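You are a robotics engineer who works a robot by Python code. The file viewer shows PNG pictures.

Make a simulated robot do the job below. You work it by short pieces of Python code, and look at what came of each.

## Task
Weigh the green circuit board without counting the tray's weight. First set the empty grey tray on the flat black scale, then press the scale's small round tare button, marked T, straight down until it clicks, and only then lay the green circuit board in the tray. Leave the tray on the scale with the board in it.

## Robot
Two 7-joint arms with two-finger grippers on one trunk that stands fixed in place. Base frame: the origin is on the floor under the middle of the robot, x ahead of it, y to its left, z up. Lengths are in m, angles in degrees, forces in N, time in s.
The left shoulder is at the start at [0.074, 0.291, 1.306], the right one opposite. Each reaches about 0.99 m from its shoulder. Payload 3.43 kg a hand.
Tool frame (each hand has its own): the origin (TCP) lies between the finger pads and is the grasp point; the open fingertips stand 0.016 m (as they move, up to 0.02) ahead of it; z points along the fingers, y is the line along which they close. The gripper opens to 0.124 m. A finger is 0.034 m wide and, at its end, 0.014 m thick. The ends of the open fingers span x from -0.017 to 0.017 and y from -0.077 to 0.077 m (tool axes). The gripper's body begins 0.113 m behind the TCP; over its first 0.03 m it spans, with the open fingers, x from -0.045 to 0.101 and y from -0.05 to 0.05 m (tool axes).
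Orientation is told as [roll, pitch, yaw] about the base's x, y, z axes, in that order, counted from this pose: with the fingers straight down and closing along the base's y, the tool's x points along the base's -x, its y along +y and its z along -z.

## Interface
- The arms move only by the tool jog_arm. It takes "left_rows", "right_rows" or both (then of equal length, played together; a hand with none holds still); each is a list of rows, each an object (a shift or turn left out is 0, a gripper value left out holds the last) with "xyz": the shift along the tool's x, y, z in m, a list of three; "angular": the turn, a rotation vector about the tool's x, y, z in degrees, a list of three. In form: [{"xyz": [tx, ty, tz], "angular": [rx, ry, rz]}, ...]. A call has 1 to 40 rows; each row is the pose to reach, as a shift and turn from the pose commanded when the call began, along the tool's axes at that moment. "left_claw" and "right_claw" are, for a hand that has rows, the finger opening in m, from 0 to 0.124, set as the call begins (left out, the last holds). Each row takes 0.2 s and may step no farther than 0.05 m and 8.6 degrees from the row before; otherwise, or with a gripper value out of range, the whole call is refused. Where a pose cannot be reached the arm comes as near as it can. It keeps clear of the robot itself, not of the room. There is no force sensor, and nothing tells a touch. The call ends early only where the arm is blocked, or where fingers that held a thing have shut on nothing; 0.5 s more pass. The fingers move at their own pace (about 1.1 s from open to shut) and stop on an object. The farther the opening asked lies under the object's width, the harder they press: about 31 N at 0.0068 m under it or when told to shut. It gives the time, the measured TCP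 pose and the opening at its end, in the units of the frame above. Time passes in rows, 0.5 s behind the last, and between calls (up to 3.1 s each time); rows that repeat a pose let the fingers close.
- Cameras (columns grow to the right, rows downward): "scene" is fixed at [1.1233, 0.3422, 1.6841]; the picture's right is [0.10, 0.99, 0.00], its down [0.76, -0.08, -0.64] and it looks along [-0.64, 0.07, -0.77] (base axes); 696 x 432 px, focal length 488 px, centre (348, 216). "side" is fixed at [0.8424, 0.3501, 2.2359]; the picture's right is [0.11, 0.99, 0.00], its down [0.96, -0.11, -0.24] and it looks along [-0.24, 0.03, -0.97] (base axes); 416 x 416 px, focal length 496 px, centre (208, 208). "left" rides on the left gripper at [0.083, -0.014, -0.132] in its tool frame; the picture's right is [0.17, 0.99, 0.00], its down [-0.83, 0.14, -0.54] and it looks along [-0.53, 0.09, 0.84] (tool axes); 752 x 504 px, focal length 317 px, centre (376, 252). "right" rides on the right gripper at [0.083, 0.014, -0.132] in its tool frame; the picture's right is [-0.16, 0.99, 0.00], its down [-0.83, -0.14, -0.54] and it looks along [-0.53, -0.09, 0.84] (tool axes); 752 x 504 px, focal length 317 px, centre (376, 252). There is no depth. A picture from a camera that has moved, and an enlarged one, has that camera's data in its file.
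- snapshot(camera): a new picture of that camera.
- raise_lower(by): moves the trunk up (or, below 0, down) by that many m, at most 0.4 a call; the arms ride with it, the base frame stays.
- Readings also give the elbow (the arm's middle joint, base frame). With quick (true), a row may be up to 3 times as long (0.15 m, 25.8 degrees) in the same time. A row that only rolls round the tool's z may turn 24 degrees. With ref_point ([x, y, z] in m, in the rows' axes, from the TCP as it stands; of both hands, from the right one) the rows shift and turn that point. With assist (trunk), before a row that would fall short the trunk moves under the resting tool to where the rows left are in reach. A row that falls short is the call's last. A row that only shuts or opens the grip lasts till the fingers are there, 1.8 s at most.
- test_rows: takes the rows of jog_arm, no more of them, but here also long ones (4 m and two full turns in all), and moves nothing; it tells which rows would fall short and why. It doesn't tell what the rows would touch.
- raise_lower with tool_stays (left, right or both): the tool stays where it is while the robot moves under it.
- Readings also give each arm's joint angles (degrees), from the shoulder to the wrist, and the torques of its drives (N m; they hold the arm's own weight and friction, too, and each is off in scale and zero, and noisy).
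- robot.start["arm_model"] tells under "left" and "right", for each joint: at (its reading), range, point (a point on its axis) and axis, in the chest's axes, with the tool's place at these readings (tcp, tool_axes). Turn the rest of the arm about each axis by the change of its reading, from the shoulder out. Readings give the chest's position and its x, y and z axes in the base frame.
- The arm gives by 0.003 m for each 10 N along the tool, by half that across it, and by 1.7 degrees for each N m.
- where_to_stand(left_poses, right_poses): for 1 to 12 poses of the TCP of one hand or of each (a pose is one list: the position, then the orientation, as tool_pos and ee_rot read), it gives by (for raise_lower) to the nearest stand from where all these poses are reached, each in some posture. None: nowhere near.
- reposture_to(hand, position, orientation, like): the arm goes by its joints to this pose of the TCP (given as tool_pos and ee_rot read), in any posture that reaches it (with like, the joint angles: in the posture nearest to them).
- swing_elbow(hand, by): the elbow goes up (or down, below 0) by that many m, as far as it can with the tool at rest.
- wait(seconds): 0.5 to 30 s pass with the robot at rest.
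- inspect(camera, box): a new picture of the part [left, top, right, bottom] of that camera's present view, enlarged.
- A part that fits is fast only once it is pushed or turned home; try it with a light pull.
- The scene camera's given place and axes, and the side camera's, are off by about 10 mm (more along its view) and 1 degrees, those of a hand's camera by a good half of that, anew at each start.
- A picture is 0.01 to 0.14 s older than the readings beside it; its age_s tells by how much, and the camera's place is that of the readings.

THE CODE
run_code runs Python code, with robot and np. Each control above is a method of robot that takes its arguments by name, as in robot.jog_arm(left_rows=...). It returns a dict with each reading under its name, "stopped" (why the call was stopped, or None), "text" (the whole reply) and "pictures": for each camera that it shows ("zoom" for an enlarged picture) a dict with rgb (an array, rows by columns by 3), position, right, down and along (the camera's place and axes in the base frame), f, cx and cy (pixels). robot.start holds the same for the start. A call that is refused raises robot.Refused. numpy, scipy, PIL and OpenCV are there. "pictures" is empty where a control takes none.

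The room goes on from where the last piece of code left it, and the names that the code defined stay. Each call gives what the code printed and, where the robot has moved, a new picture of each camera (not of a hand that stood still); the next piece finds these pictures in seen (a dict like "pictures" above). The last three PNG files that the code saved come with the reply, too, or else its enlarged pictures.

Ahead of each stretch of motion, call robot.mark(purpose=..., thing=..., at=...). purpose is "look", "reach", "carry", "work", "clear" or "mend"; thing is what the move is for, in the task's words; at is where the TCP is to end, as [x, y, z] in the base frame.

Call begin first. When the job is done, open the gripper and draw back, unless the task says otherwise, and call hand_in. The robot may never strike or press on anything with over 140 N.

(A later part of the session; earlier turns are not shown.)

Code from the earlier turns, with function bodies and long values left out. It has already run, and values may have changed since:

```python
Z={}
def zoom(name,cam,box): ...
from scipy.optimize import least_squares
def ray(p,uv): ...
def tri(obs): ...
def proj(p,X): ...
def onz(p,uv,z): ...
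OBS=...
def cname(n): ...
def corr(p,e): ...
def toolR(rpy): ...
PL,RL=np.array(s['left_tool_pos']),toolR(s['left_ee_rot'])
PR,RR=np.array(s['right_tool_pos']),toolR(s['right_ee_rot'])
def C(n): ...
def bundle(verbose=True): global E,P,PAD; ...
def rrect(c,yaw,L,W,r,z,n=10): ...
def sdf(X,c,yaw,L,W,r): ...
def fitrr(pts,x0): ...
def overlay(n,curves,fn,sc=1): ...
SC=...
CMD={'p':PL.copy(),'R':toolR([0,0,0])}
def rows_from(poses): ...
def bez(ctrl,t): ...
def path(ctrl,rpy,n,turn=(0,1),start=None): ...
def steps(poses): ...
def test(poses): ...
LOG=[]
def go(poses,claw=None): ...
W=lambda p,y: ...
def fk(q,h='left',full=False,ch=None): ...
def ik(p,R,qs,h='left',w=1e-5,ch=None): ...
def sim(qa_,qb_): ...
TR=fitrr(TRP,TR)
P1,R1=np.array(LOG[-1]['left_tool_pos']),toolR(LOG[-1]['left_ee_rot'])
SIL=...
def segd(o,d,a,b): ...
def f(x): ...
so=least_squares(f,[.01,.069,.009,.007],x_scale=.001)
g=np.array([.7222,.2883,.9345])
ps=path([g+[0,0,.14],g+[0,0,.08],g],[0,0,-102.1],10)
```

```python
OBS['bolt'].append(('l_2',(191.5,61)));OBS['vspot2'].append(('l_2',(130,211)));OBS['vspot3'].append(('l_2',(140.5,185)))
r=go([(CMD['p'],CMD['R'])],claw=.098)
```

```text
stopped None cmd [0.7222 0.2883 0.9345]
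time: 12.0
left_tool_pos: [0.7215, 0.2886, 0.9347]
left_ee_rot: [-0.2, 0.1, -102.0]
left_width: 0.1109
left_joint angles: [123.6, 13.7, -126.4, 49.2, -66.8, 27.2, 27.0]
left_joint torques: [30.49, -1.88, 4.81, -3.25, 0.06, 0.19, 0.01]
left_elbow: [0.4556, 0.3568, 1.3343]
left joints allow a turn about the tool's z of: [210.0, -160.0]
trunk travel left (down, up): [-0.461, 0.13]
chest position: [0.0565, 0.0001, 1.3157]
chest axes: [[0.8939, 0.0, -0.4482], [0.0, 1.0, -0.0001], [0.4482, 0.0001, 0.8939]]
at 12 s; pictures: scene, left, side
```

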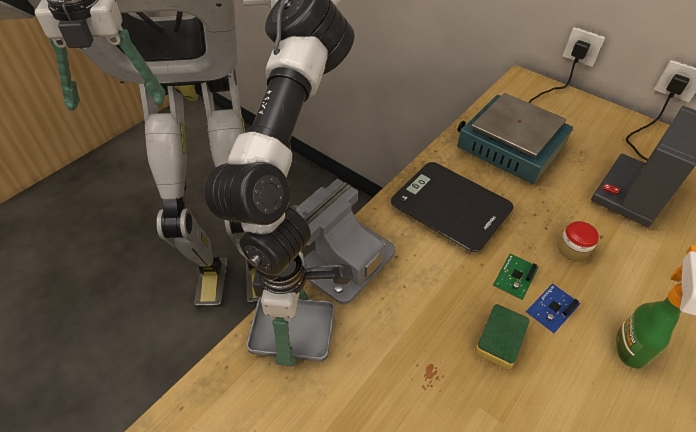

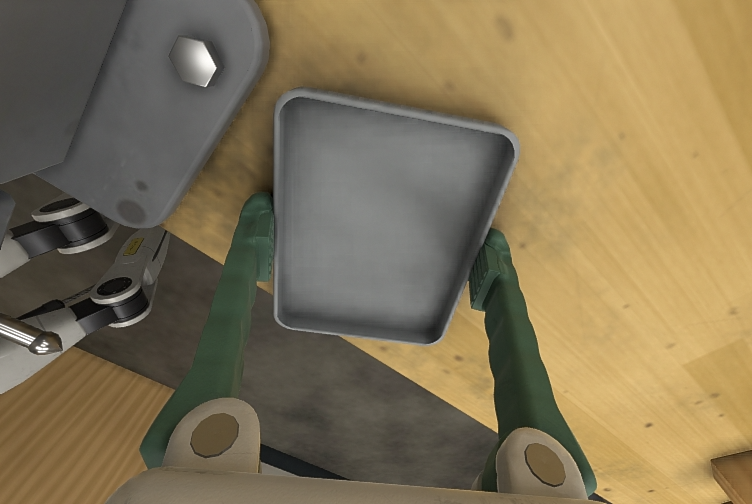

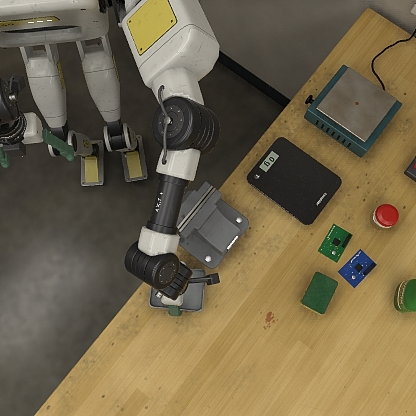

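```python
Z['l_3']=seen['left']
bundle(['T','LA','G1','G3','bolt','stain'])
SCP={'sc_scale':[(300,55),(430,121),(560,189),(575,240),(520,305),(468,368),(400,376),(270,300),(140,222),(125,175),(185,115),(240,60),(270,46),(585,213),(112,195),(436,389)],
 'l_scale':[(455,55),(510,185),(565,318),(550,378),(465,428),(380,474),(320,458),(255,363),(188,265),(200,194),(295,120),(385,48),(430,31),(571,356),(350,481),(177,222)]}
SC=fitrr(SCP,SC)
U=np.array([np.cos(np.radians(SC[2])),np.sin(np.radians(SC[2])),0]);V=np.array([-U[1],U[0],0])
place=np.r_[SC[:2],0]+.024*U;print(place)
hov=place+[0,0,.985]
ps=path([g+[0,0,.13],[.74,.36,1.11],[.66,.60,1.08],hov+[0,0,.09],hov],[0,0,SC[2]-180],20,turn=(.2,.9));print(steps(ps))
def boxd(X,lo,hi): q=np.c_[X@U,X@V,X[:,2]];return np.linalg.norm(np.maximum(np.maximum(lo-q,q-hi),0),axis=1).min()
loc=np.array([[x,y,.023] for x in np.linspace(-.07,.07,7) for y in np.linspace(-.075,.075,7)])
for p,R in ps:
    X=p+loc@R.T;print(p,round(boxd(X,np.array([.55,-.205,0]),np.array([.69,-.04,1.045])),3),round(boxd(X,np.array([.55,-.17,0]),np.array([.76,-.075,1.01])),3))
test(ps)
```

```text
sc [ 0.0005 -0.0067 -0.0267] [ 0.2718  0.1572 -0.2353]
sd [0.0003 0.0052 0.0029] [0.1404 0.1979 0.2534]
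l [-0.0011 -0.0008 -0.0105] [-0.184   0.005  -0.1717]
r [-0.0009 -0.0073 -0.0007] [ 0.588   0.0341 -0.2297]
pad [ 0.0123  0.0556 -0.0214]
T [0.4451 0.5368 0.9338] [0.0006 0.0005 0.0034] [[0.1, -0.1], [-0.5, -0.2], [0.6, 0.2]]
LA [0.3762 0.5885 0.9315] [0.0006 0.0006 0.0034] [[-0.6, 0.1], [-0.2, 0.0], [2.3, -0.3]]
G1 [0.5967 0.7268 0.9147] [0.0007 0.0006 0.0032] [[-0.6, -0.5], [0.2, 0.5], [0.2, 0.0]]
G3 [0.7039 0.7165 0.9149] [0.0007 0.0007 0.0032] [[-0.1, 0.7], [0.1, -0.8], [0.2, 0.1]]
stain [0.8221 0.5162 0.9131] [0.0011 0.001  0.0033] [[0.4, -0.3], [0.0, 0.1], [-0.7, 0.9], [-0.2, 0.0]]
bolt [0.6553 0.3764 0.9339] [0.0006 0.0003 0.0033] [[-0.2, 0.0], [-0.2, 0.4], [-0.2, 0.7], [-0.1, -1.4]]
[[-1.4, -0.6], [2.1, -3.6], [1.6, -0.7], [1.1, 0.3], [-1.7, 2.8], [1.4, 1.5], [2.9, -0.6], [-0.6, -2.1], [0.6, 0.7], [0.4, 1.4], [0.7, 4.1], [0.9, 2.3], [-1.1, -1.4], [1.6, 2.4]]
[ 0.4672  0.6364 44.9485  0.2181  0.1703  0.0209  0.9311] [-1.3 -0.1 -0.4  0.5 -0.9 -1.6 -0.1  0.1 -0.9 -1.  -0.2  0.5 -0.4  0.2  0.6  0.1  0.4  0.6  0.3 -0.3  1.6  0.7  1.1  0.4 -0.2 -0.1  0.   0.8  0.5
  0.4 -0.8 -0.6]
[0.4842 0.6534 0.    ]
(np.float64(0.03945184889906842), np.float64(3.2182904987654823))
[0.7222 0.2885 0.9448] 0.026 0.035
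[0.7224 0.2897 0.9609] 0.025 0.034
[0.7228 0.2935 0.9819] 0.024 0.032
[0.7228 0.3025 1.0061] 0.021 0.026
[0.7213 0.3196 1.0302] 0.016 0.013
[0.7166 0.3453 1.0501] 0.005 0.018
[0.708  0.3768 1.0641] 0.0 0.031
[0.6956 0.4111 1.0727] 0.005 0.04
[0.6798 0.4463 1.0773] 0.016 0.044
[0.6611 0.481  1.0787] 0.029 0.046
[0.64   0.5143 1.0776] 0.039 0.045
[0.6169 0.5453 1.0743] 0.057 0.041
[0.5927 0.5734 1.069 ] 0.067 0.036
[0.5679 0.5979 1.0617] 0.071 0.032
[0.5437 0.6183 1.0524] 0.069 0.052
[0.5215 0.6341 1.0407] 0.074 0.078
[0.5029 0.645  1.0264] 0.084 0.1
[0.4905 0.6509 1.0103] 0.092 0.114
[0.4851 0.653  0.9953] 0.096 0.119
[0.4842 0.6534 0.985 ] 0.096 0.12
every row is in reach
at 12 s; pictures: scene, side
```

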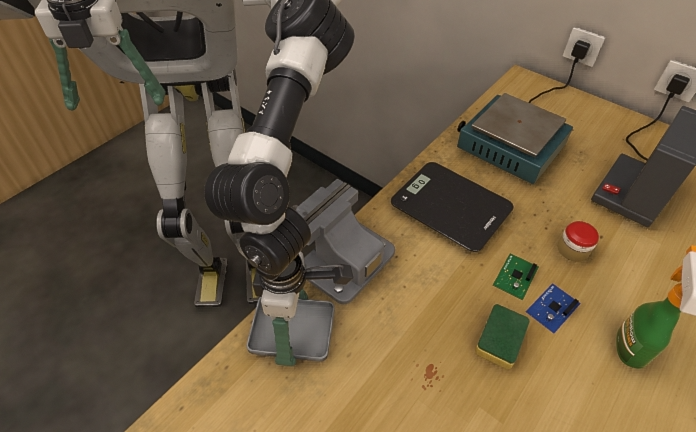

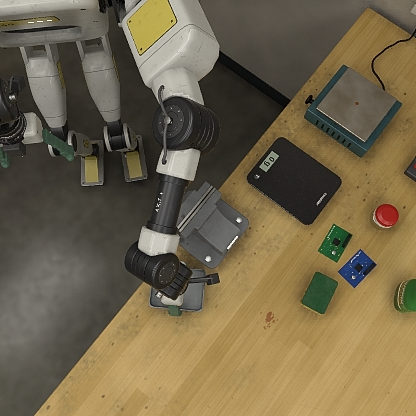

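```python
ps=path([g+[0,0,.17],[.77,.35,1.14],[.67,.60,1.09],hov+[0,0,.09],hov],[0,0,-135],20,turn=(.2,.9));print(steps(ps))
cl=min(min(boxd(p+loc@R.T,np.array([.55,-.205,0]),np.array([.69,-.04,1.045])),boxd(p+loc@R.T,np.array([.55,-.17,0]),np.array([.76,-.075,1.01]))) for p,R in ps)
t=robot.test_rows(left_rows=rows_from(ps))['text'];print(cl,t)
if cl>.02 and t.startswith('every'):
    robot.mark(purpose='carry',thing='grey tray',at=[place[0],place[1],.953])
    r=go(ps)
```

```text
(np.float64(0.04187714574407941), np.float64(3.2132653061224534))
0.017951952837571457 every row is in reach
at 12 s; pictures: scene, side
```

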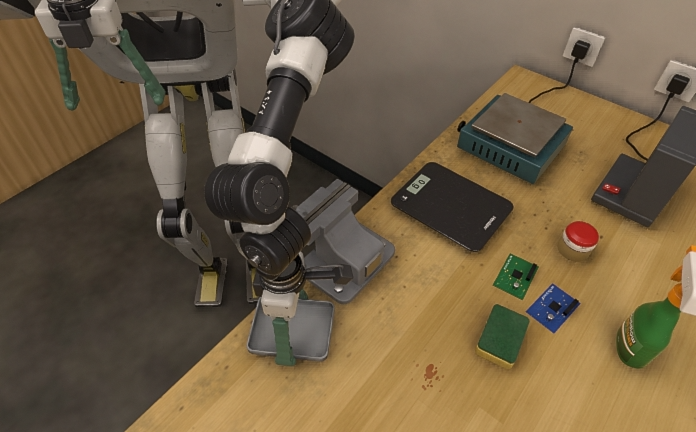

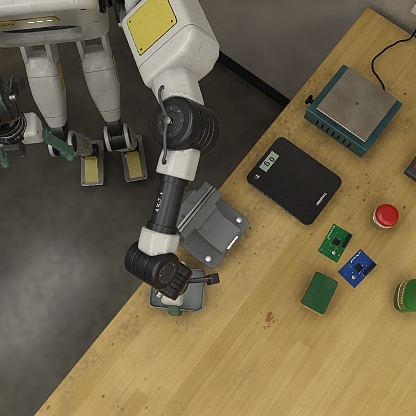

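```python
robot.mark(purpose='carry',thing='grey tray',at=[place[0],place[1],.953])
r=go(ps)
```

```text
stopped None cmd [0.4842 0.6534 0.985 ]
time: 16.5
left_tool_pos: [0.4834, 0.6529, 0.9849]
left_ee_rot: [0.1, 0.0, -134.9]
left_width: 0.1109
left_joint angles: [147.5, 71.7, -132.7, 85.0, -77.7, 10.4, -33.9]
left_joint torques: [16.8, -13.35, 8.57, -1.25, 0.0, 0.29, -0.02]
left_elbow: [0.2074, 0.648, 1.3578]
left joints allow a turn about the tool's z of: [140.0, -200.0]
trunk travel left (down, up): [-0.461, 0.13]
chest position: [0.0563, 0.0001, 1.316]
chest axes: [[0.8941, 0.0, -0.4478], [-0.0001, 1.0, -0.0001], [0.4478, 0.0001, 0.8941]]
at 17 s; pictures: scene, left, side
```

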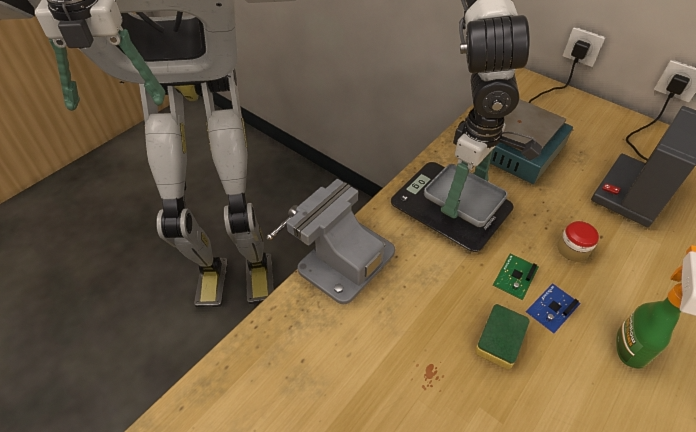

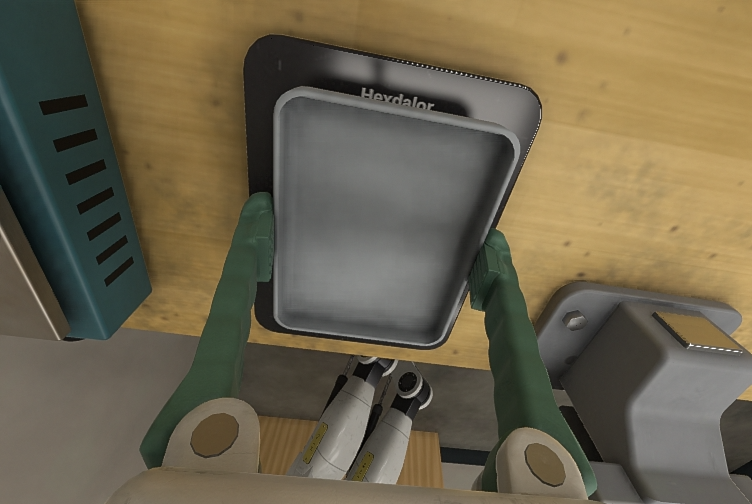

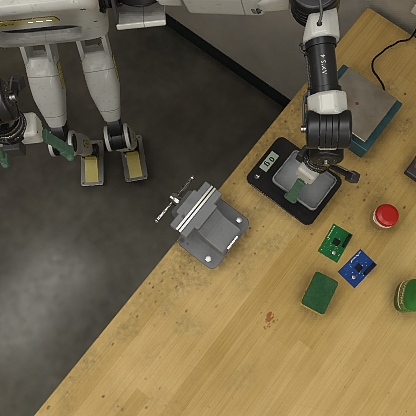

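```python
Z['l_4']=seen['left']
overlay('l_4',[rrect(SC,*SC[2:7])],'o1.png',1)
tgt=place+[.0004,.0002,.9528]
r=go(path([tgt],[0,0,-135],5))
zoom('sc_s1','scene',[385,155,525,255])
```

```text
stopped None cmd [0.4846 0.6536 0.9528]
time: 18.0
left_tool_pos: [0.4841, 0.6537, 0.9522]
left_ee_rot: [0.1, 0.0, -134.9]
left_width: 0.1109
left_joint angles: [142.6, 71.3, -132.6, 84.2, -73.0, 9.9, -33.6]
left_joint torques: [16.11, -12.17, 8.52, -1.3, 0.16, 0.12, 0.04]
left_elbow: [0.2164, 0.6462, 1.3466]
left joints allow a turn about the tool's z of: [140.0, -210.0]
trunk travel left (down, up): [-0.461, 0.13]
chest position: [0.0565, 0.0001, 1.3159]
chest axes: [[0.8941, -0.0001, -0.4479], [0.0, 1.0, -0.0001], [0.4479, 0.0001, 0.8941]]
sc_s1 (432, 696, 3) {'position': array([1.1233, 0.3422, 1.6841]), 'right': array([0.1024, 0.9947, 0.    ]), 'down': array([ 0.7631, -0.0786, -0.6414]), 'along': array([-0.6381,  0.0657, -0.7672]), 'f': 2109.2, 'cx': -114.2, 'cy': 263.5, 'age_s': 0.094}
at 18 s; pictures: scene, left, side, o1.png, sc_s1.png
```

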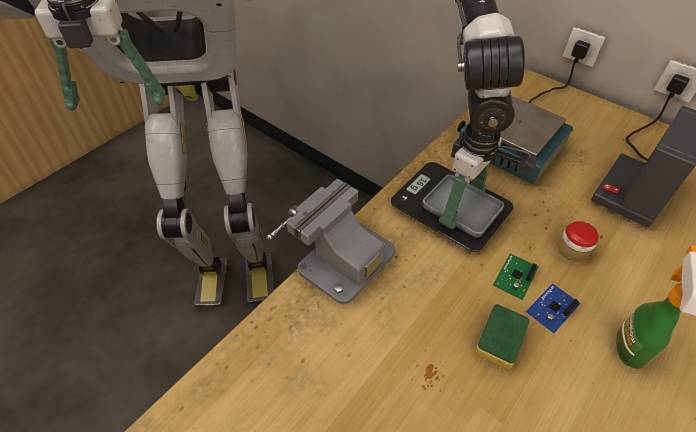

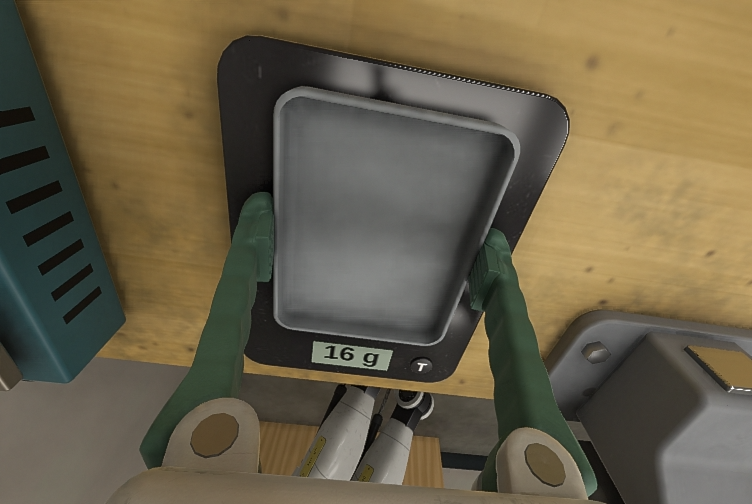

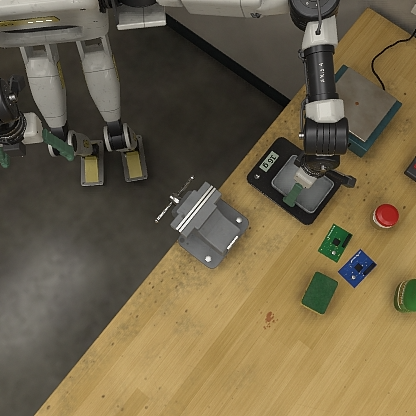

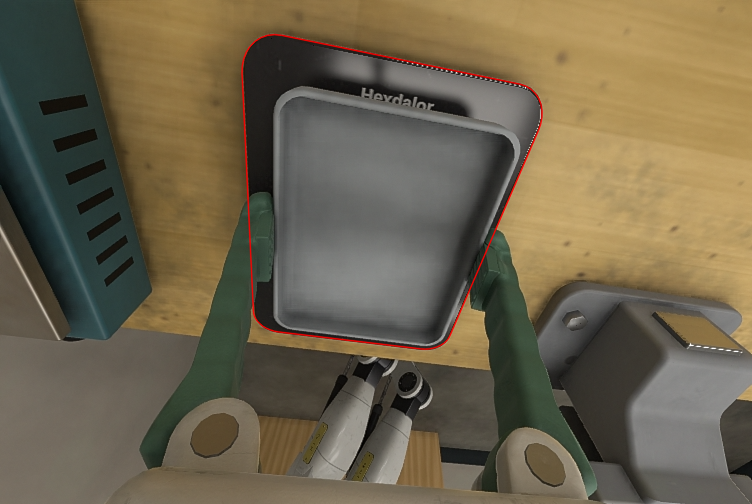

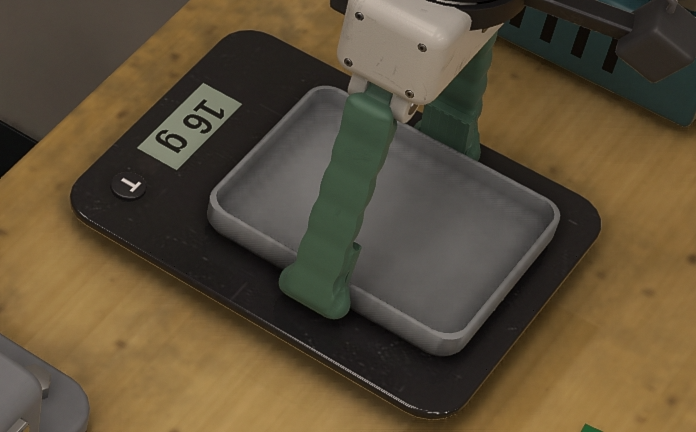

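```python
Z['l_5']=seen['left']
zoom('l_btn5','left',[305,320,440,410]);zoom('sc_btn','scene',[370,160,486,232])
for k in ['T','LA','LB','LC','LD']: print(k,proj(C('l_btn5'),P[k]),proj(C('sc_btn'),P[k]))
```

```text
l_btn5 (504, 752, 3) {'position': array([0.5327, 0.7212, 1.0847]), 'right': array([ 0.8154, -0.5789,  0.0015]), 'down': array([-0.4877, -0.6855,  0.5406]), 'along': array([-0.3119, -0.4415, -0.8413]), 'f': 1767.4, 'cx': 395.5, 'cy': -377.5, 'age_s': 0.021}
sc_btn (432, 696, 3) {'position': array([1.1233, 0.3422, 1.6841]), 'right': array([0.1024, 0.9947, 0.    ]), 'down': array([ 0.7631, -0.0786, -0.6414]), 'along': array([-0.6381,  0.0657, -0.7672]), 'f': 2929.4, 'cx': -132.0, 'cy': 336.0, 'age_s': 0.094}
T [653.2082 250.7978] [205.8815 226.0743]
LA [ 36.6027 225.844 ] [309.0586  84.8331]
LB [ 42.7972 110.6586] [363.1513 112.5219]
LC [490.6353 159.5684] [273.0297 205.72  ]
LD [459.5393 273.4465] [216.4482 175.0869]
at 18 s; pictures: l_btn5.png, sc_btn.png
```

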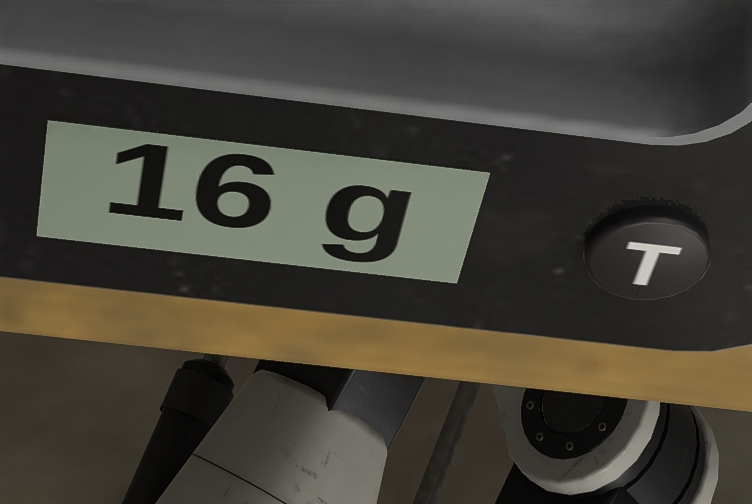

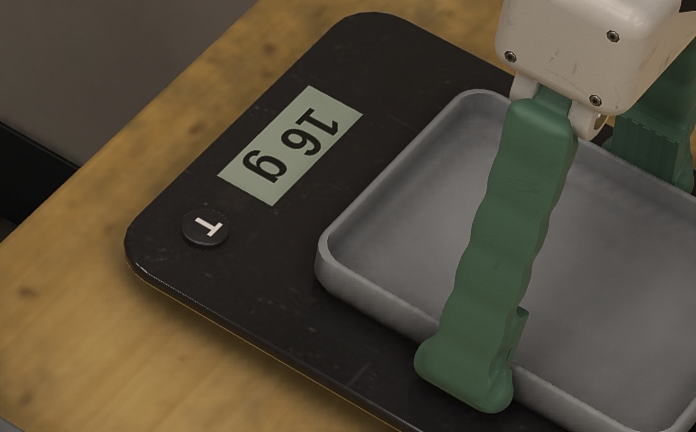

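```python
for k,uv in dict(T=(647,259),LA=(37,236),LB=(48,120),LC=(490,172),LD=(458,283)).items(): OBS[k].append(('l_btn5',uv))
bundle(['T','LA','LB','LC','LD','G1','G3','bolt','stain'])
robot.mark(purpose='clear',thing='grey tray',at=(tgt+[0,0,.038]).tolist())
r=go([(CMD['p'],CMD['R'])]+path([tgt+[0,0,.038]],[0,0,-135],3),claw=.124)
if r['stopped'] is None and r['left_width']>.12:
    B=P['T'].copy();hb=np.array([B[0],B[1],.968])
    robot.mark(purpose='reach',thing='tare button',at=[B[0],B[1],.951])
    r=go(path([[.47,.61,1.0],hb+[0,0,.035],hb],[0,0,-135],8),claw=0)
    zoom('l_btn6','left',[300,150,460,290]);zoom('sc_btn6','scene',[360,150,476,222])
```

```text
sc [ 0.0022 -0.0052 -0.0263] [ 0.4166  0.0553 -0.2899]
sd [0.0014 0.0062 0.0033] [0.2071 0.1426 0.1793]
l [-0.0012 -0.0006 -0.0113] [-0.1697  0.0058 -0.264 ]
r [-0.001  -0.0071 -0.0013] [ 0.5685  0.0658 -0.2176]
pad [ 0.0123  0.0557 -0.0218]
T [0.4441 0.5366 0.935 ] [0.0003 0.0004 0.0031] [[0.1, -0.6], [-0.0, -1.5], [0.7, -0.6], [0.4, -0.2]]
LA [0.3759 0.5878 0.9332] [0.0003 0.0003 0.0031] [[-0.7, 0.2], [-0.4, 0.1], [2.2, -0.3], [-0.1, -0.0]]
LB [0.3928 0.6047 0.9332] [0.0004 0.0003 0.0031] [[-1.1, 1.7], [-0.7, 1.5], [0.5, -0.4], [-0.4, 0.1]]
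LC [0.4351 0.5627 0.9333] [0.0002 0.0003 0.0031] [[-1.1, -0.7], [0.2, -0.3], [0.2, 0.4], [0.1, -0.3]]
LD [0.4182 0.5453 0.9331] [0.0003 0.0003 0.0031] [[0.0, -1.1], [0.2, 0.1], [0.2, 0.2], [0.1, 0.1]]
G1 [0.5959 0.7263 0.9158] [0.0005 0.0004 0.0031] [[-0.7, -0.4], [0.2, 0.5], [0.2, 0.0]]
G3 [0.703  0.7162 0.916 ] [0.0005 0.0004 0.0031] [[-0.1, 0.6], [0.1, -0.8], [0.2, 0.1]]
stain [0.8217 0.5163 0.9143] [0.0011 0.001  0.0032] [[0.4, -0.5], [-0.0, 0.3], [-0.8, 1.1], [-0.2, 0.2]]
bolt [0.6549 0.3766 0.9345] [0.0005 0.0003 0.0033] [[-0.3, 0.4], [-0.1, 0.5], [-0.2, 0.8], [-0.4, -1.5]]
[[-1.2, 0.5], [2.9, -2.5], [1.5, 0.2], [1.8, 1.3], [-1.0, 2.2], [1.7, 0.9], [2.4, 0.2], [-0.6, -2.0], [1.1, 0.4], [0.4, 1.5], [1.0, 3.6], [0.9, 2.1], [-1.2, -1.6], [2.2, 2.2]]
stopped None cmd [0.4846 0.6536 0.9908]
time: 19.6
left_tool_pos: [0.4833, 0.6536, 0.991]
left_ee_rot: [0.1, 0.0, -134.9]
left_width: 0.1234
left_joint angles: [146.9, 72.0, -130.6, 84.7, -79.1, 10.0, -34.4]
left_joint torques: [15.24, -13.38, 8.31, -1.21, 0.06, 0.29, -0.04]
left_elbow: [0.2073, 0.649, 1.3617]
left joints allow a turn about the tool's z of: [140.0, -200.0]
trunk travel left (down, up): [-0.461, 0.13]
chest position: [0.0564, -0.0001, 1.3159]
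chest axes: [[0.8941, 0.0, -0.4479], [0.0, 1.0, 0.0001], [0.4479, -0.0001, 0.8941]]
stopped None cmd [0.4441 0.5366 0.968 ]
time: 21.6
left_tool_pos: [0.443, 0.5374, 0.967]
left_ee_rot: [0.1, -0.1, -134.8]
left_width: 0.0
left_joint angles: [145.7, 73.9, -128.8, 110.2, -77.2, 3.7, -10.7]
left_joint torques: [14.86, -10.36, 8.45, -0.08, 0.14, 0.28, -0.04]
left_elbow: [0.2002, 0.6522, 1.3534]
left joints allow a turn about the tool's z of: [160.0, -180.0]
trunk travel left (down, up): [-0.461, 0.13]
chest position: [0.0572, 0.0004, 1.3137]
chest axes: [[0.8934, 0.0, -0.4492], [0.0, 1.0, -0.0001], [0.4492, 0.0001, 0.8934]]
l_btn6 (504, 752, 3) {'position': array([0.4931, 0.6056, 1.0995]), 'right': array([ 0.8169, -0.5768,  0.0009]), 'down': array([-0.4854, -0.6867,  0.5411]), 'along': array([-0.3115, -0.4425, -0.8409]), 'f': 1142.2, 'cx': 361.6, 'cy': 367.2, 'age_s': 0.044}
sc_btn6 (432, 696, 3) {'position': array([1.1233, 0.3422, 1.6841]), 'right': array([0.1024, 0.9947, 0.    ]), 'down': array([ 0.7631, -0.0786, -0.6414]), 'along': array([-0.6381,  0.0657, -0.7672]), 'f': 2929.4, 'cx': -72.0, 'cy': 396.0, 'age_s': 0.084}
at 22 s; pictures: scene, left, side, l_btn6.png, sc_btn6.png
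```

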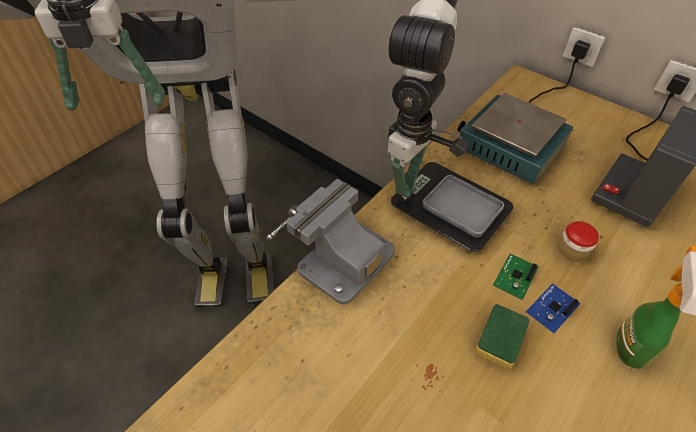

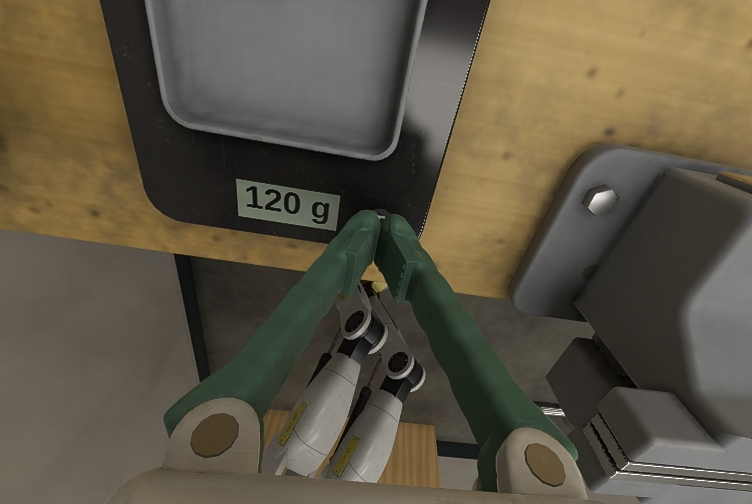

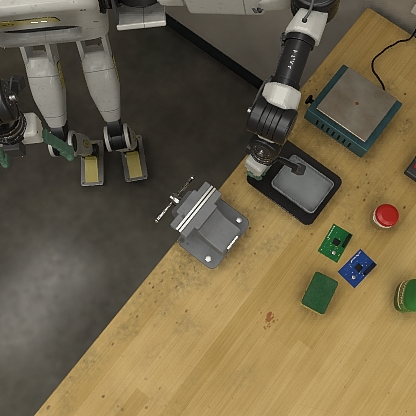

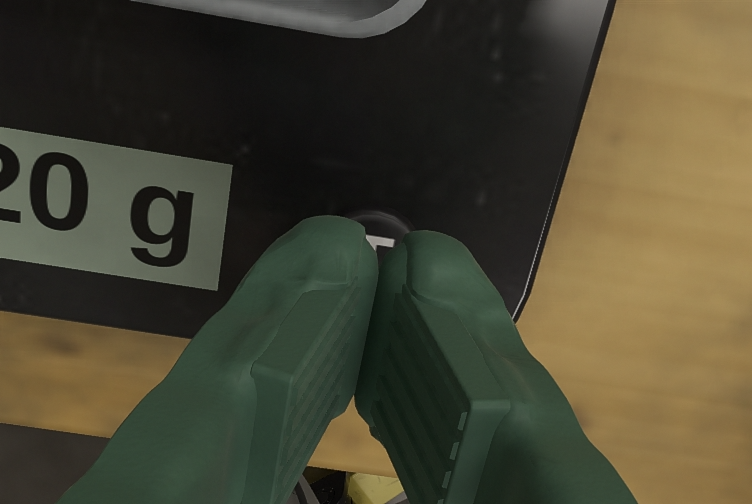

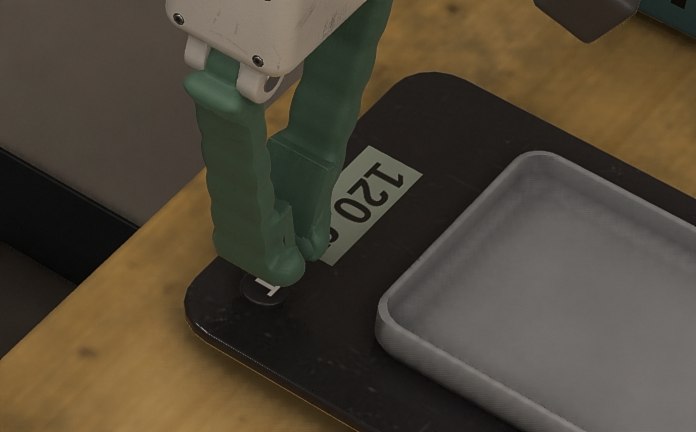

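```python
Z['l_6']=seen['left']
P6,R6=np.array(r['left_tool_pos']),toolR(r['left_ee_rot'])
for k in ['T','LC','LD']: print(k,proj(C('l_btn6'),P[k]))
print('T in tool',R6.T@(P['T']-P6))
def circ(c,rad,a=(1,0,0),b=(0,1,0)):
    t=np.linspace(0,2*np.pi,40)[:,None];return c+rad*(np.cos(t)*np.array(a)+np.sin(t)*np.array(b))
overlay('l_btn6',[circ(P['T'],.0085),np.array([P6+R6@v for v in [[.017,0,.016],[-.017,0,.016],[-.017,0,0],[.017,0,0]]])],'o1.png',1.5)
zoom('l_tip','left',[340,190,424,274])
SIL2=[('sc_btn6',P6,R6,1,[(214,245),(224,260),(245,271),(268,283),(285,287),(300,278),(305,264)]),('sc_btn6',P6,R6,-1,[(311,262),(322,256),(330,240)]),
('l_btn6',P6,R6,-1,[(275,240),(305,220),(330,215),(350,218)]),('l_btn6',P6,R6,1,[(415,230),(445,232),(465,245)])]
def f2(x):
    out=[]
    for n,p,R,sy,l in SIL2:
        for uv in l:
            o,d=ray(C(n),uv);out.append(1000*(segd(R.T@(o-p),R.T@d,np.array([-x[0],sy*x[1],x[2]]),np.array([x[0],sy*x[1],x[2]]))-x[3]))
    return out
so=least_squares(f2,[.01,.007,.009,.007],x_scale=.001);print(so.x,np.round(so.fun,1))
```

```text
T [366.7162 262.6331]
LC [231.3385 170.4092]
LD [217.6528 296.805 ]
T in tool [0.0003 0.0013 0.032 ]
l_tip (504, 752, 3) {'position': array([0.4931, 0.6056, 1.0995]), 'right': array([ 0.8169, -0.5768,  0.0009]), 'down': array([-0.4854, -0.6867,  0.5411]), 'along': array([-0.3115, -0.4425, -0.8409]), 'f': 1903.7, 'cx': 340.0, 'cy': 372.0, 'age_s': 0.044}
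[0.0095 0.008  0.01   0.0079] [ 0.6  0.5  0.1 -0.2 -0.5 -0.6 -0.2 -0.2 -0.6 -0.4 -0.5 -0.7  0.1  1.   0.2  0.6  0.8]
at 22 s; pictures: o1.png, l_tip.png
```

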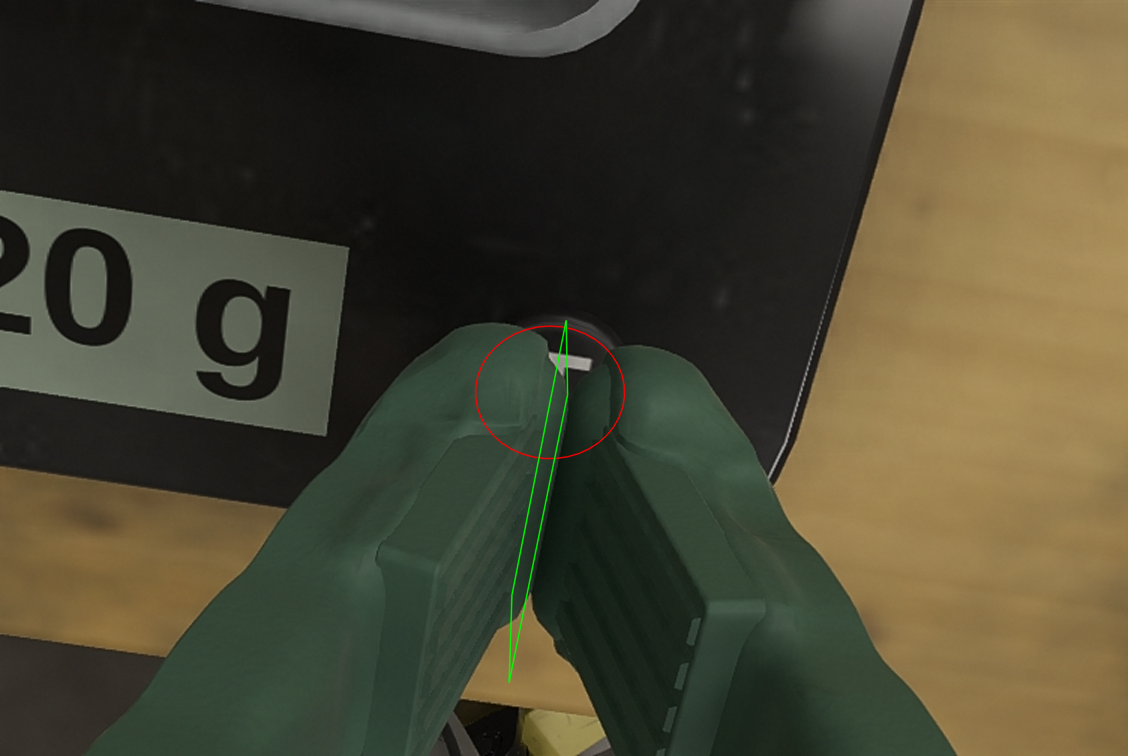

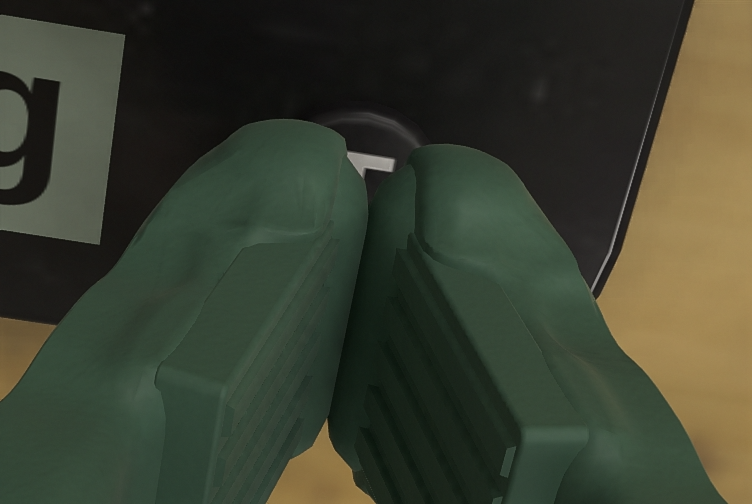

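```python
bx=hb+np.array([-.0026,.0026,0]);Rb=toolR([0,0,-135])
robot.mark(purpose='work',thing='tare button',at=[bx[0],bx[1],.9475])
ps=[(np.array([(bx[0]*2+hb[0])/3,(bx[1]*2+hb[1])/3,.964]),Rb)]+[(np.array([bx[0],bx[1],z]),Rb) for z in(.959,.955,.952,.9495,.9475)]
r=go(ps)
zoom('l_btn7','left',[220,140,460,300]);zoom('sc_btn7','scene',[360,150,476,222])
```

```text
stopped None cmd [0.4415 0.5392 0.9475]
time: 23.1
left_tool_pos: [0.4405, 0.5389, 0.9481]
left_ee_rot: [0.2, -0.1, -134.8]
left_width: 0.0
left_joint angles: [144.2, 73.8, -131.1, 109.6, -73.8, 2.4, -11.3]
left_joint torques: [14.18, -9.88, 7.78, 0.47, 0.11, 0.24, -0.03]
left_elbow: [0.2018, 0.6537, 1.348]
left joints allow a turn about the tool's z of: [160.0, -180.0]
trunk travel left (down, up): [-0.461, 0.13]
chest position: [0.0565, 0.0004, 1.3149]
chest axes: [[0.8945, 0.0001, -0.447], [0.0, 1.0, 0.0001], [0.447, -0.0001, 0.8945]]
l_btn7 (504, 752, 3) {'position': array([0.49  , 0.6078, 1.0816]), 'right': array([ 0.8176, -0.5758,  0.0029]), 'down': array([-0.4855, -0.6865,  0.5413]), 'along': array([-0.3096, -0.444 , -0.8408]), 'f': 994.2, 'cx': 488.8, 'cy': 352.3, 'age_s': 0.023}
sc_btn7 (432, 696, 3) {'position': array([1.1233, 0.3422, 1.6841]), 'right': array([0.1024, 0.9947, 0.    ]), 'down': array([ 0.7631, -0.0786, -0.6414]), 'along': array([-0.6381,  0.0657, -0.7672]), 'f': 2929.4, 'cx': -72.0, 'cy': 396.0, 'age_s': 0.064}
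at 23 s; pictures: scene, left, side, l_btn7.png, sc_btn7.png
```

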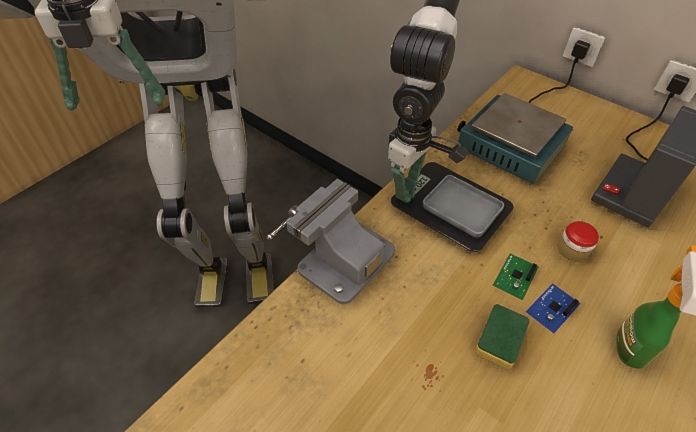

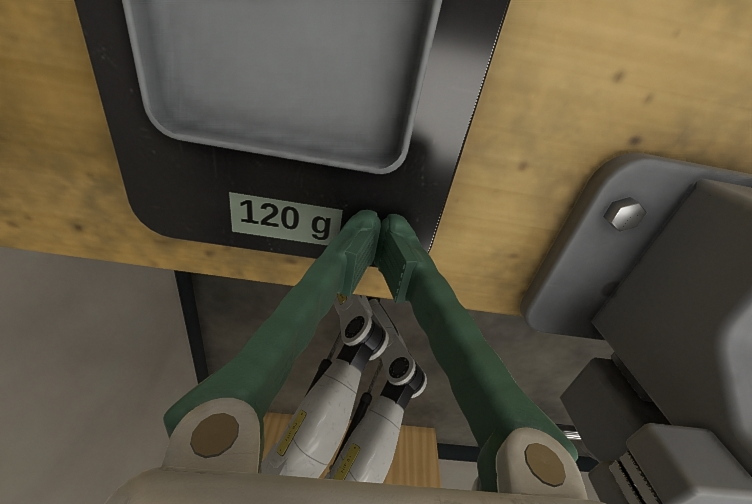

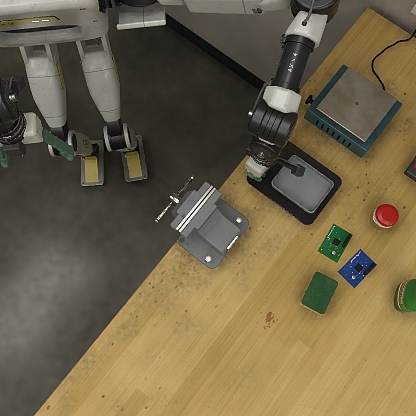

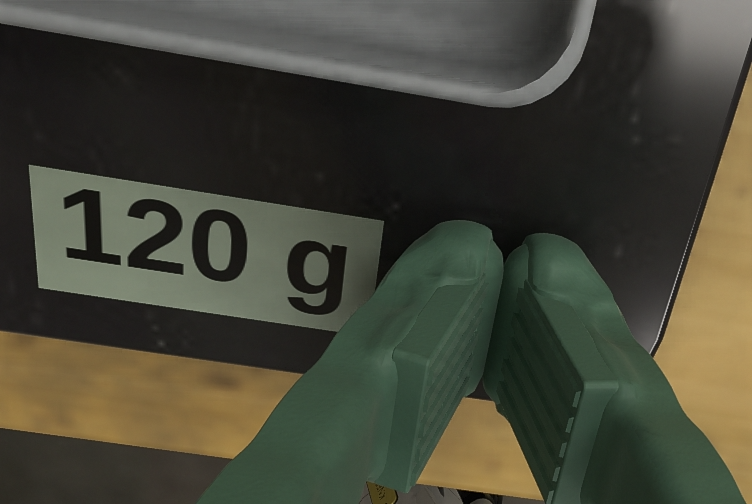

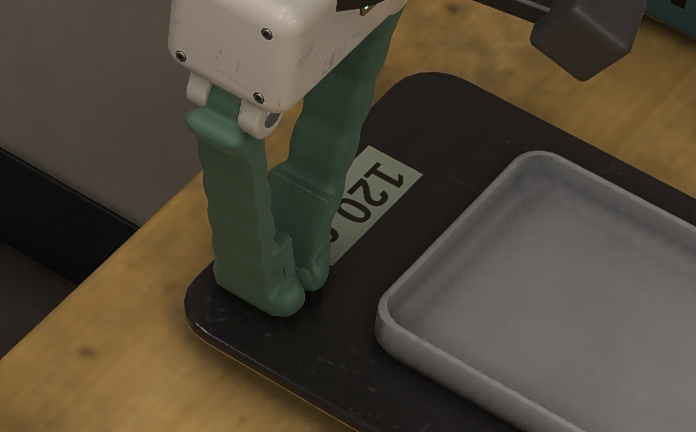

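```python
robot.mark(purpose='work',thing='tare button',at=[bx[0],bx[1],.945])
r=go([(np.array([bx[0],bx[1],z]),Rb) for z in(.946,.945)])
zoom('l_btn7','left',[220,140,460,300]);zoom('sc_btn7','scene',[360,150,476,222])
```

```text
stopped None cmd [0.4415 0.5392 0.945 ]
time: 23.6
left_tool_pos: [0.4418, 0.5383, 0.948]
left_ee_rot: [0.2, 0.0, -134.8]
left_width: 0.0
left_joint angles: [144.0, 73.8, -131.1, 109.6, -73.6, 2.2, -11.4]
left_joint torques: [11.39, -10.31, 6.58, 0.28, 0.55, 0.33, -0.05]
left_elbow: [0.2018, 0.6537, 1.348]
left joints allow a turn about the tool's z of: [160.0, -180.0]
trunk travel left (down, up): [-0.461, 0.13]
chest position: [0.0562, 0.0002, 1.315]
chest axes: [[0.8947, 0.0002, -0.4467], [0.0, 1.0, 0.0003], [0.4467, -0.0003, 0.8947]]
l_btn7 (504, 752, 3) {'position': array([0.4908, 0.6076, 1.0813]), 'right': array([ 0.8161, -0.5778,  0.0044]), 'down': array([-0.4885, -0.6859,  0.5395]), 'along': array([-0.3088, -0.4425, -0.842 ]), 'f': 994.2, 'cx': 488.8, 'cy': 352.3, 'age_s': 0.039}
sc_btn7 (432, 696, 3) {'position': array([1.1233, 0.3422, 1.6841]), 'right': array([0.1024, 0.9947, 0.    ]), 'down': array([ 0.7631, -0.0786, -0.6414]), 'along': array([-0.6381,  0.0657, -0.7672]), 'f': 2929.4, 'cx': -72.0, 'cy': 396.0, 'age_s': 0.079}
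at 24 s; pictures: scene, side, l_btn7.png, sc_btn7.png
```

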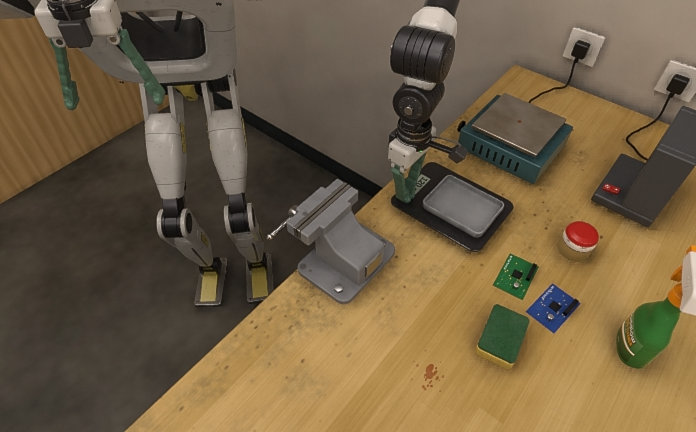

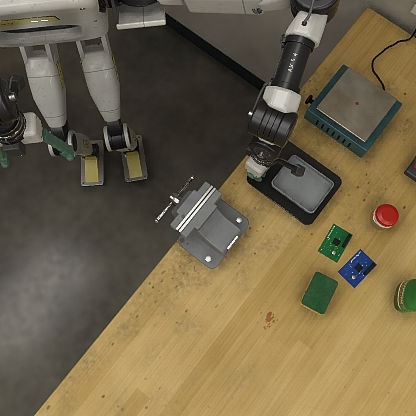

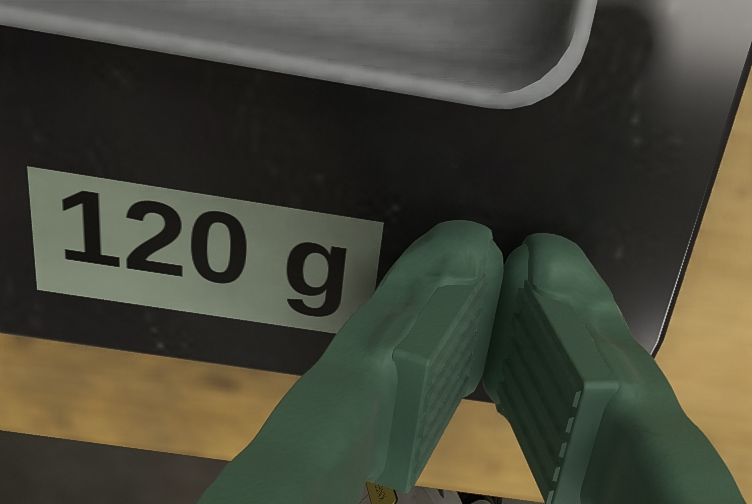

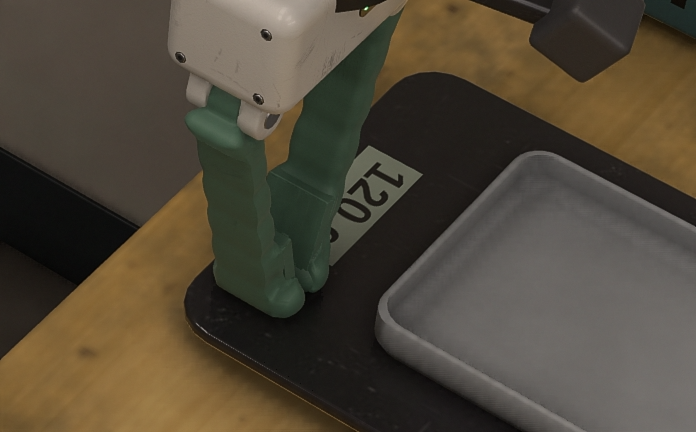

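```python
robot.mark(purpose='clear',thing='tare button',at=[bx[0],bx[1],.975])
r=go([(np.array([bx[0],bx[1],z]),Rb) for z in(.951,.962,.975)])
zoom('l_btn7','left',[220,140,460,300]);zoom('sc_btn7','scene',[360,150,476,222])
```

```text
stopped None cmd [0.4415 0.5392 0.975 ]
time: 24.7
left_tool_pos: [0.4418, 0.5384, 0.9747]
left_ee_rot: [0.3, -0.1, -134.8]
left_width: 0.0
left_joint angles: [146.9, 74.5, -128.9, 110.4, -78.2, 4.1, -11.1]
left_joint torques: [13.58, -11.83, 8.4, -0.38, 0.03, 0.3, -0.01]
left_elbow: [0.1947, 0.6533, 1.3526]
left joints allow a turn about the tool's z of: [160.0, -180.0]
trunk travel left (down, up): [-0.461, 0.13]
chest position: [0.0568, 0.0007, 1.3149]
chest axes: [[0.8944, 0.0, -0.4472], [0.0, 1.0, 0.0], [0.4472, 0.0, 0.8944]]
l_btn7 (504, 752, 3) {'position': array([0.4886, 0.6068, 1.1087]), 'right': array([ 0.8169, -0.5767,  0.0046]), 'down': array([-0.4865, -0.6848,  0.5424]), 'along': array([-0.3097, -0.4454, -0.8401]), 'f': 994.2, 'cx': 488.8, 'cy': 352.3, 'age_s': 0.019}
sc_btn7 (432, 696, 3) {'position': array([1.1233, 0.3422, 1.6841]), 'right': array([0.1024, 0.9947, 0.    ]), 'down': array([ 0.7631, -0.0786, -0.6414]), 'along': array([-0.6381,  0.0657, -0.7672]), 'f': 2929.4, 'cx': -72.0, 'cy': 396.0, 'age_s': 0.059}
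at 25 s; pictures: scene, left, side, l_btn7.png, sc_btn7.png
```

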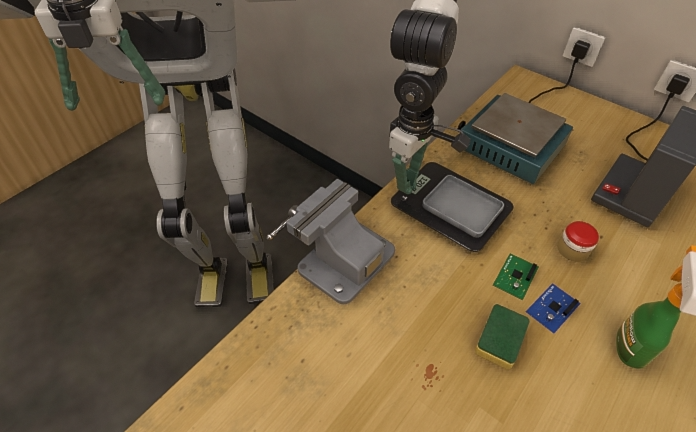

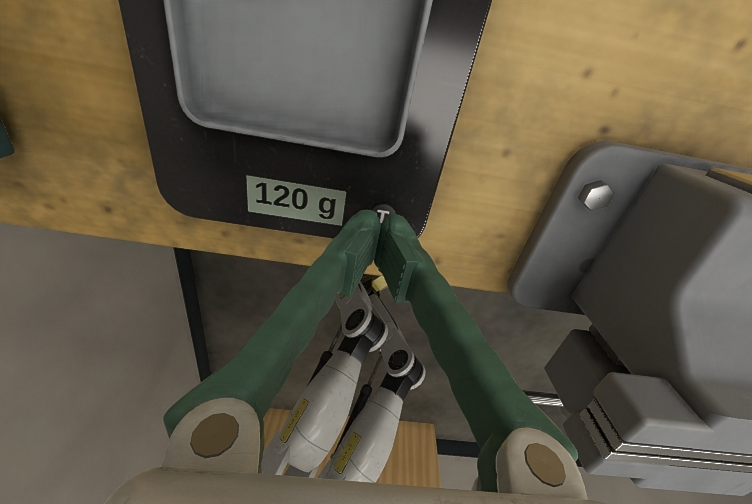

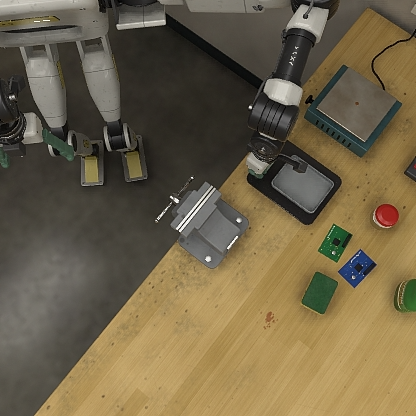

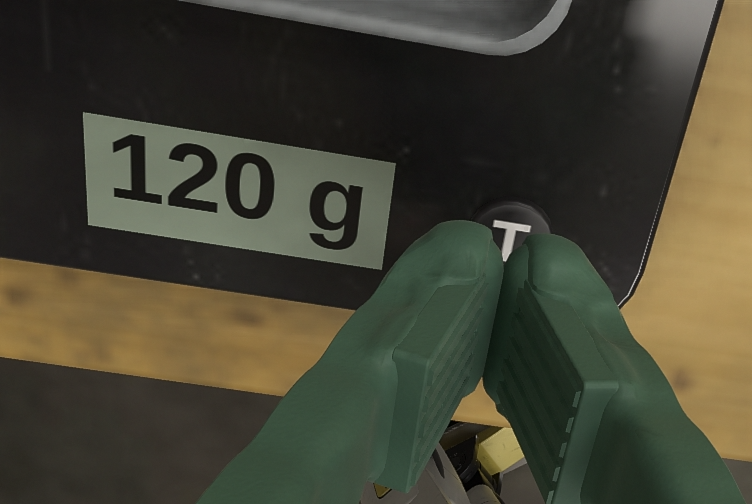

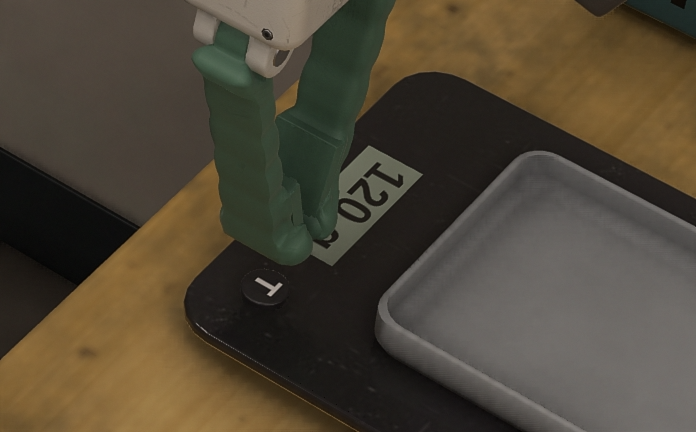

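```python
r=robot.wait(seconds=1.5);print(r['time'],r['left_tool_pos'],r['left_joint torques'])
zoom('l_btn8','left',[220,140,460,300]);zoom('l_btn8b','left',[345,170,429,254]);zoom('sd_btn8','side',[235,140,305,210])
```

```text
26.2 [0.4418, 0.5384, 0.9746] [14.41, -11.22, 8.44, -0.12, 0.08, 0.18, -0.02]
l_btn8 (504, 752, 3) {'position': array([0.4887, 0.6067, 1.1086]), 'right': array([ 0.8168, -0.5768,  0.0036]), 'down': array([-0.4861, -0.6851,  0.5425]), 'along': array([-0.3105, -0.4449, -0.8401]), 'f': 994.2, 'cx': 488.8, 'cy': 352.3, 'age_s': 0.048}
l_btn8b (504, 752, 3) {'position': array([0.4887, 0.6067, 1.1086]), 'right': array([ 0.8168, -0.5768,  0.0036]), 'down': array([-0.4861, -0.6851,  0.5425]), 'along': array([-0.3105, -0.4449, -0.8401]), 'f': 1903.7, 'cx': 310.0, 'cy': 492.0, 'age_s': 0.048}
sd_btn8 (416, 416, 3) {'position': array([0.8424, 0.3501, 2.2359]), 'right': array([0.1126, 0.9936, 0.    ]), 'down': array([ 0.9634, -0.1092, -0.2447]), 'along': array([-0.2431,  0.0276, -0.9696]), 'f': 2948.7, 'cx': -160.5, 'cy': 404.1, 'age_s': 0.069}
at 26 s; pictures: scene, side, l_btn8.png, l_btn8b.png, sd_btn8.png
```

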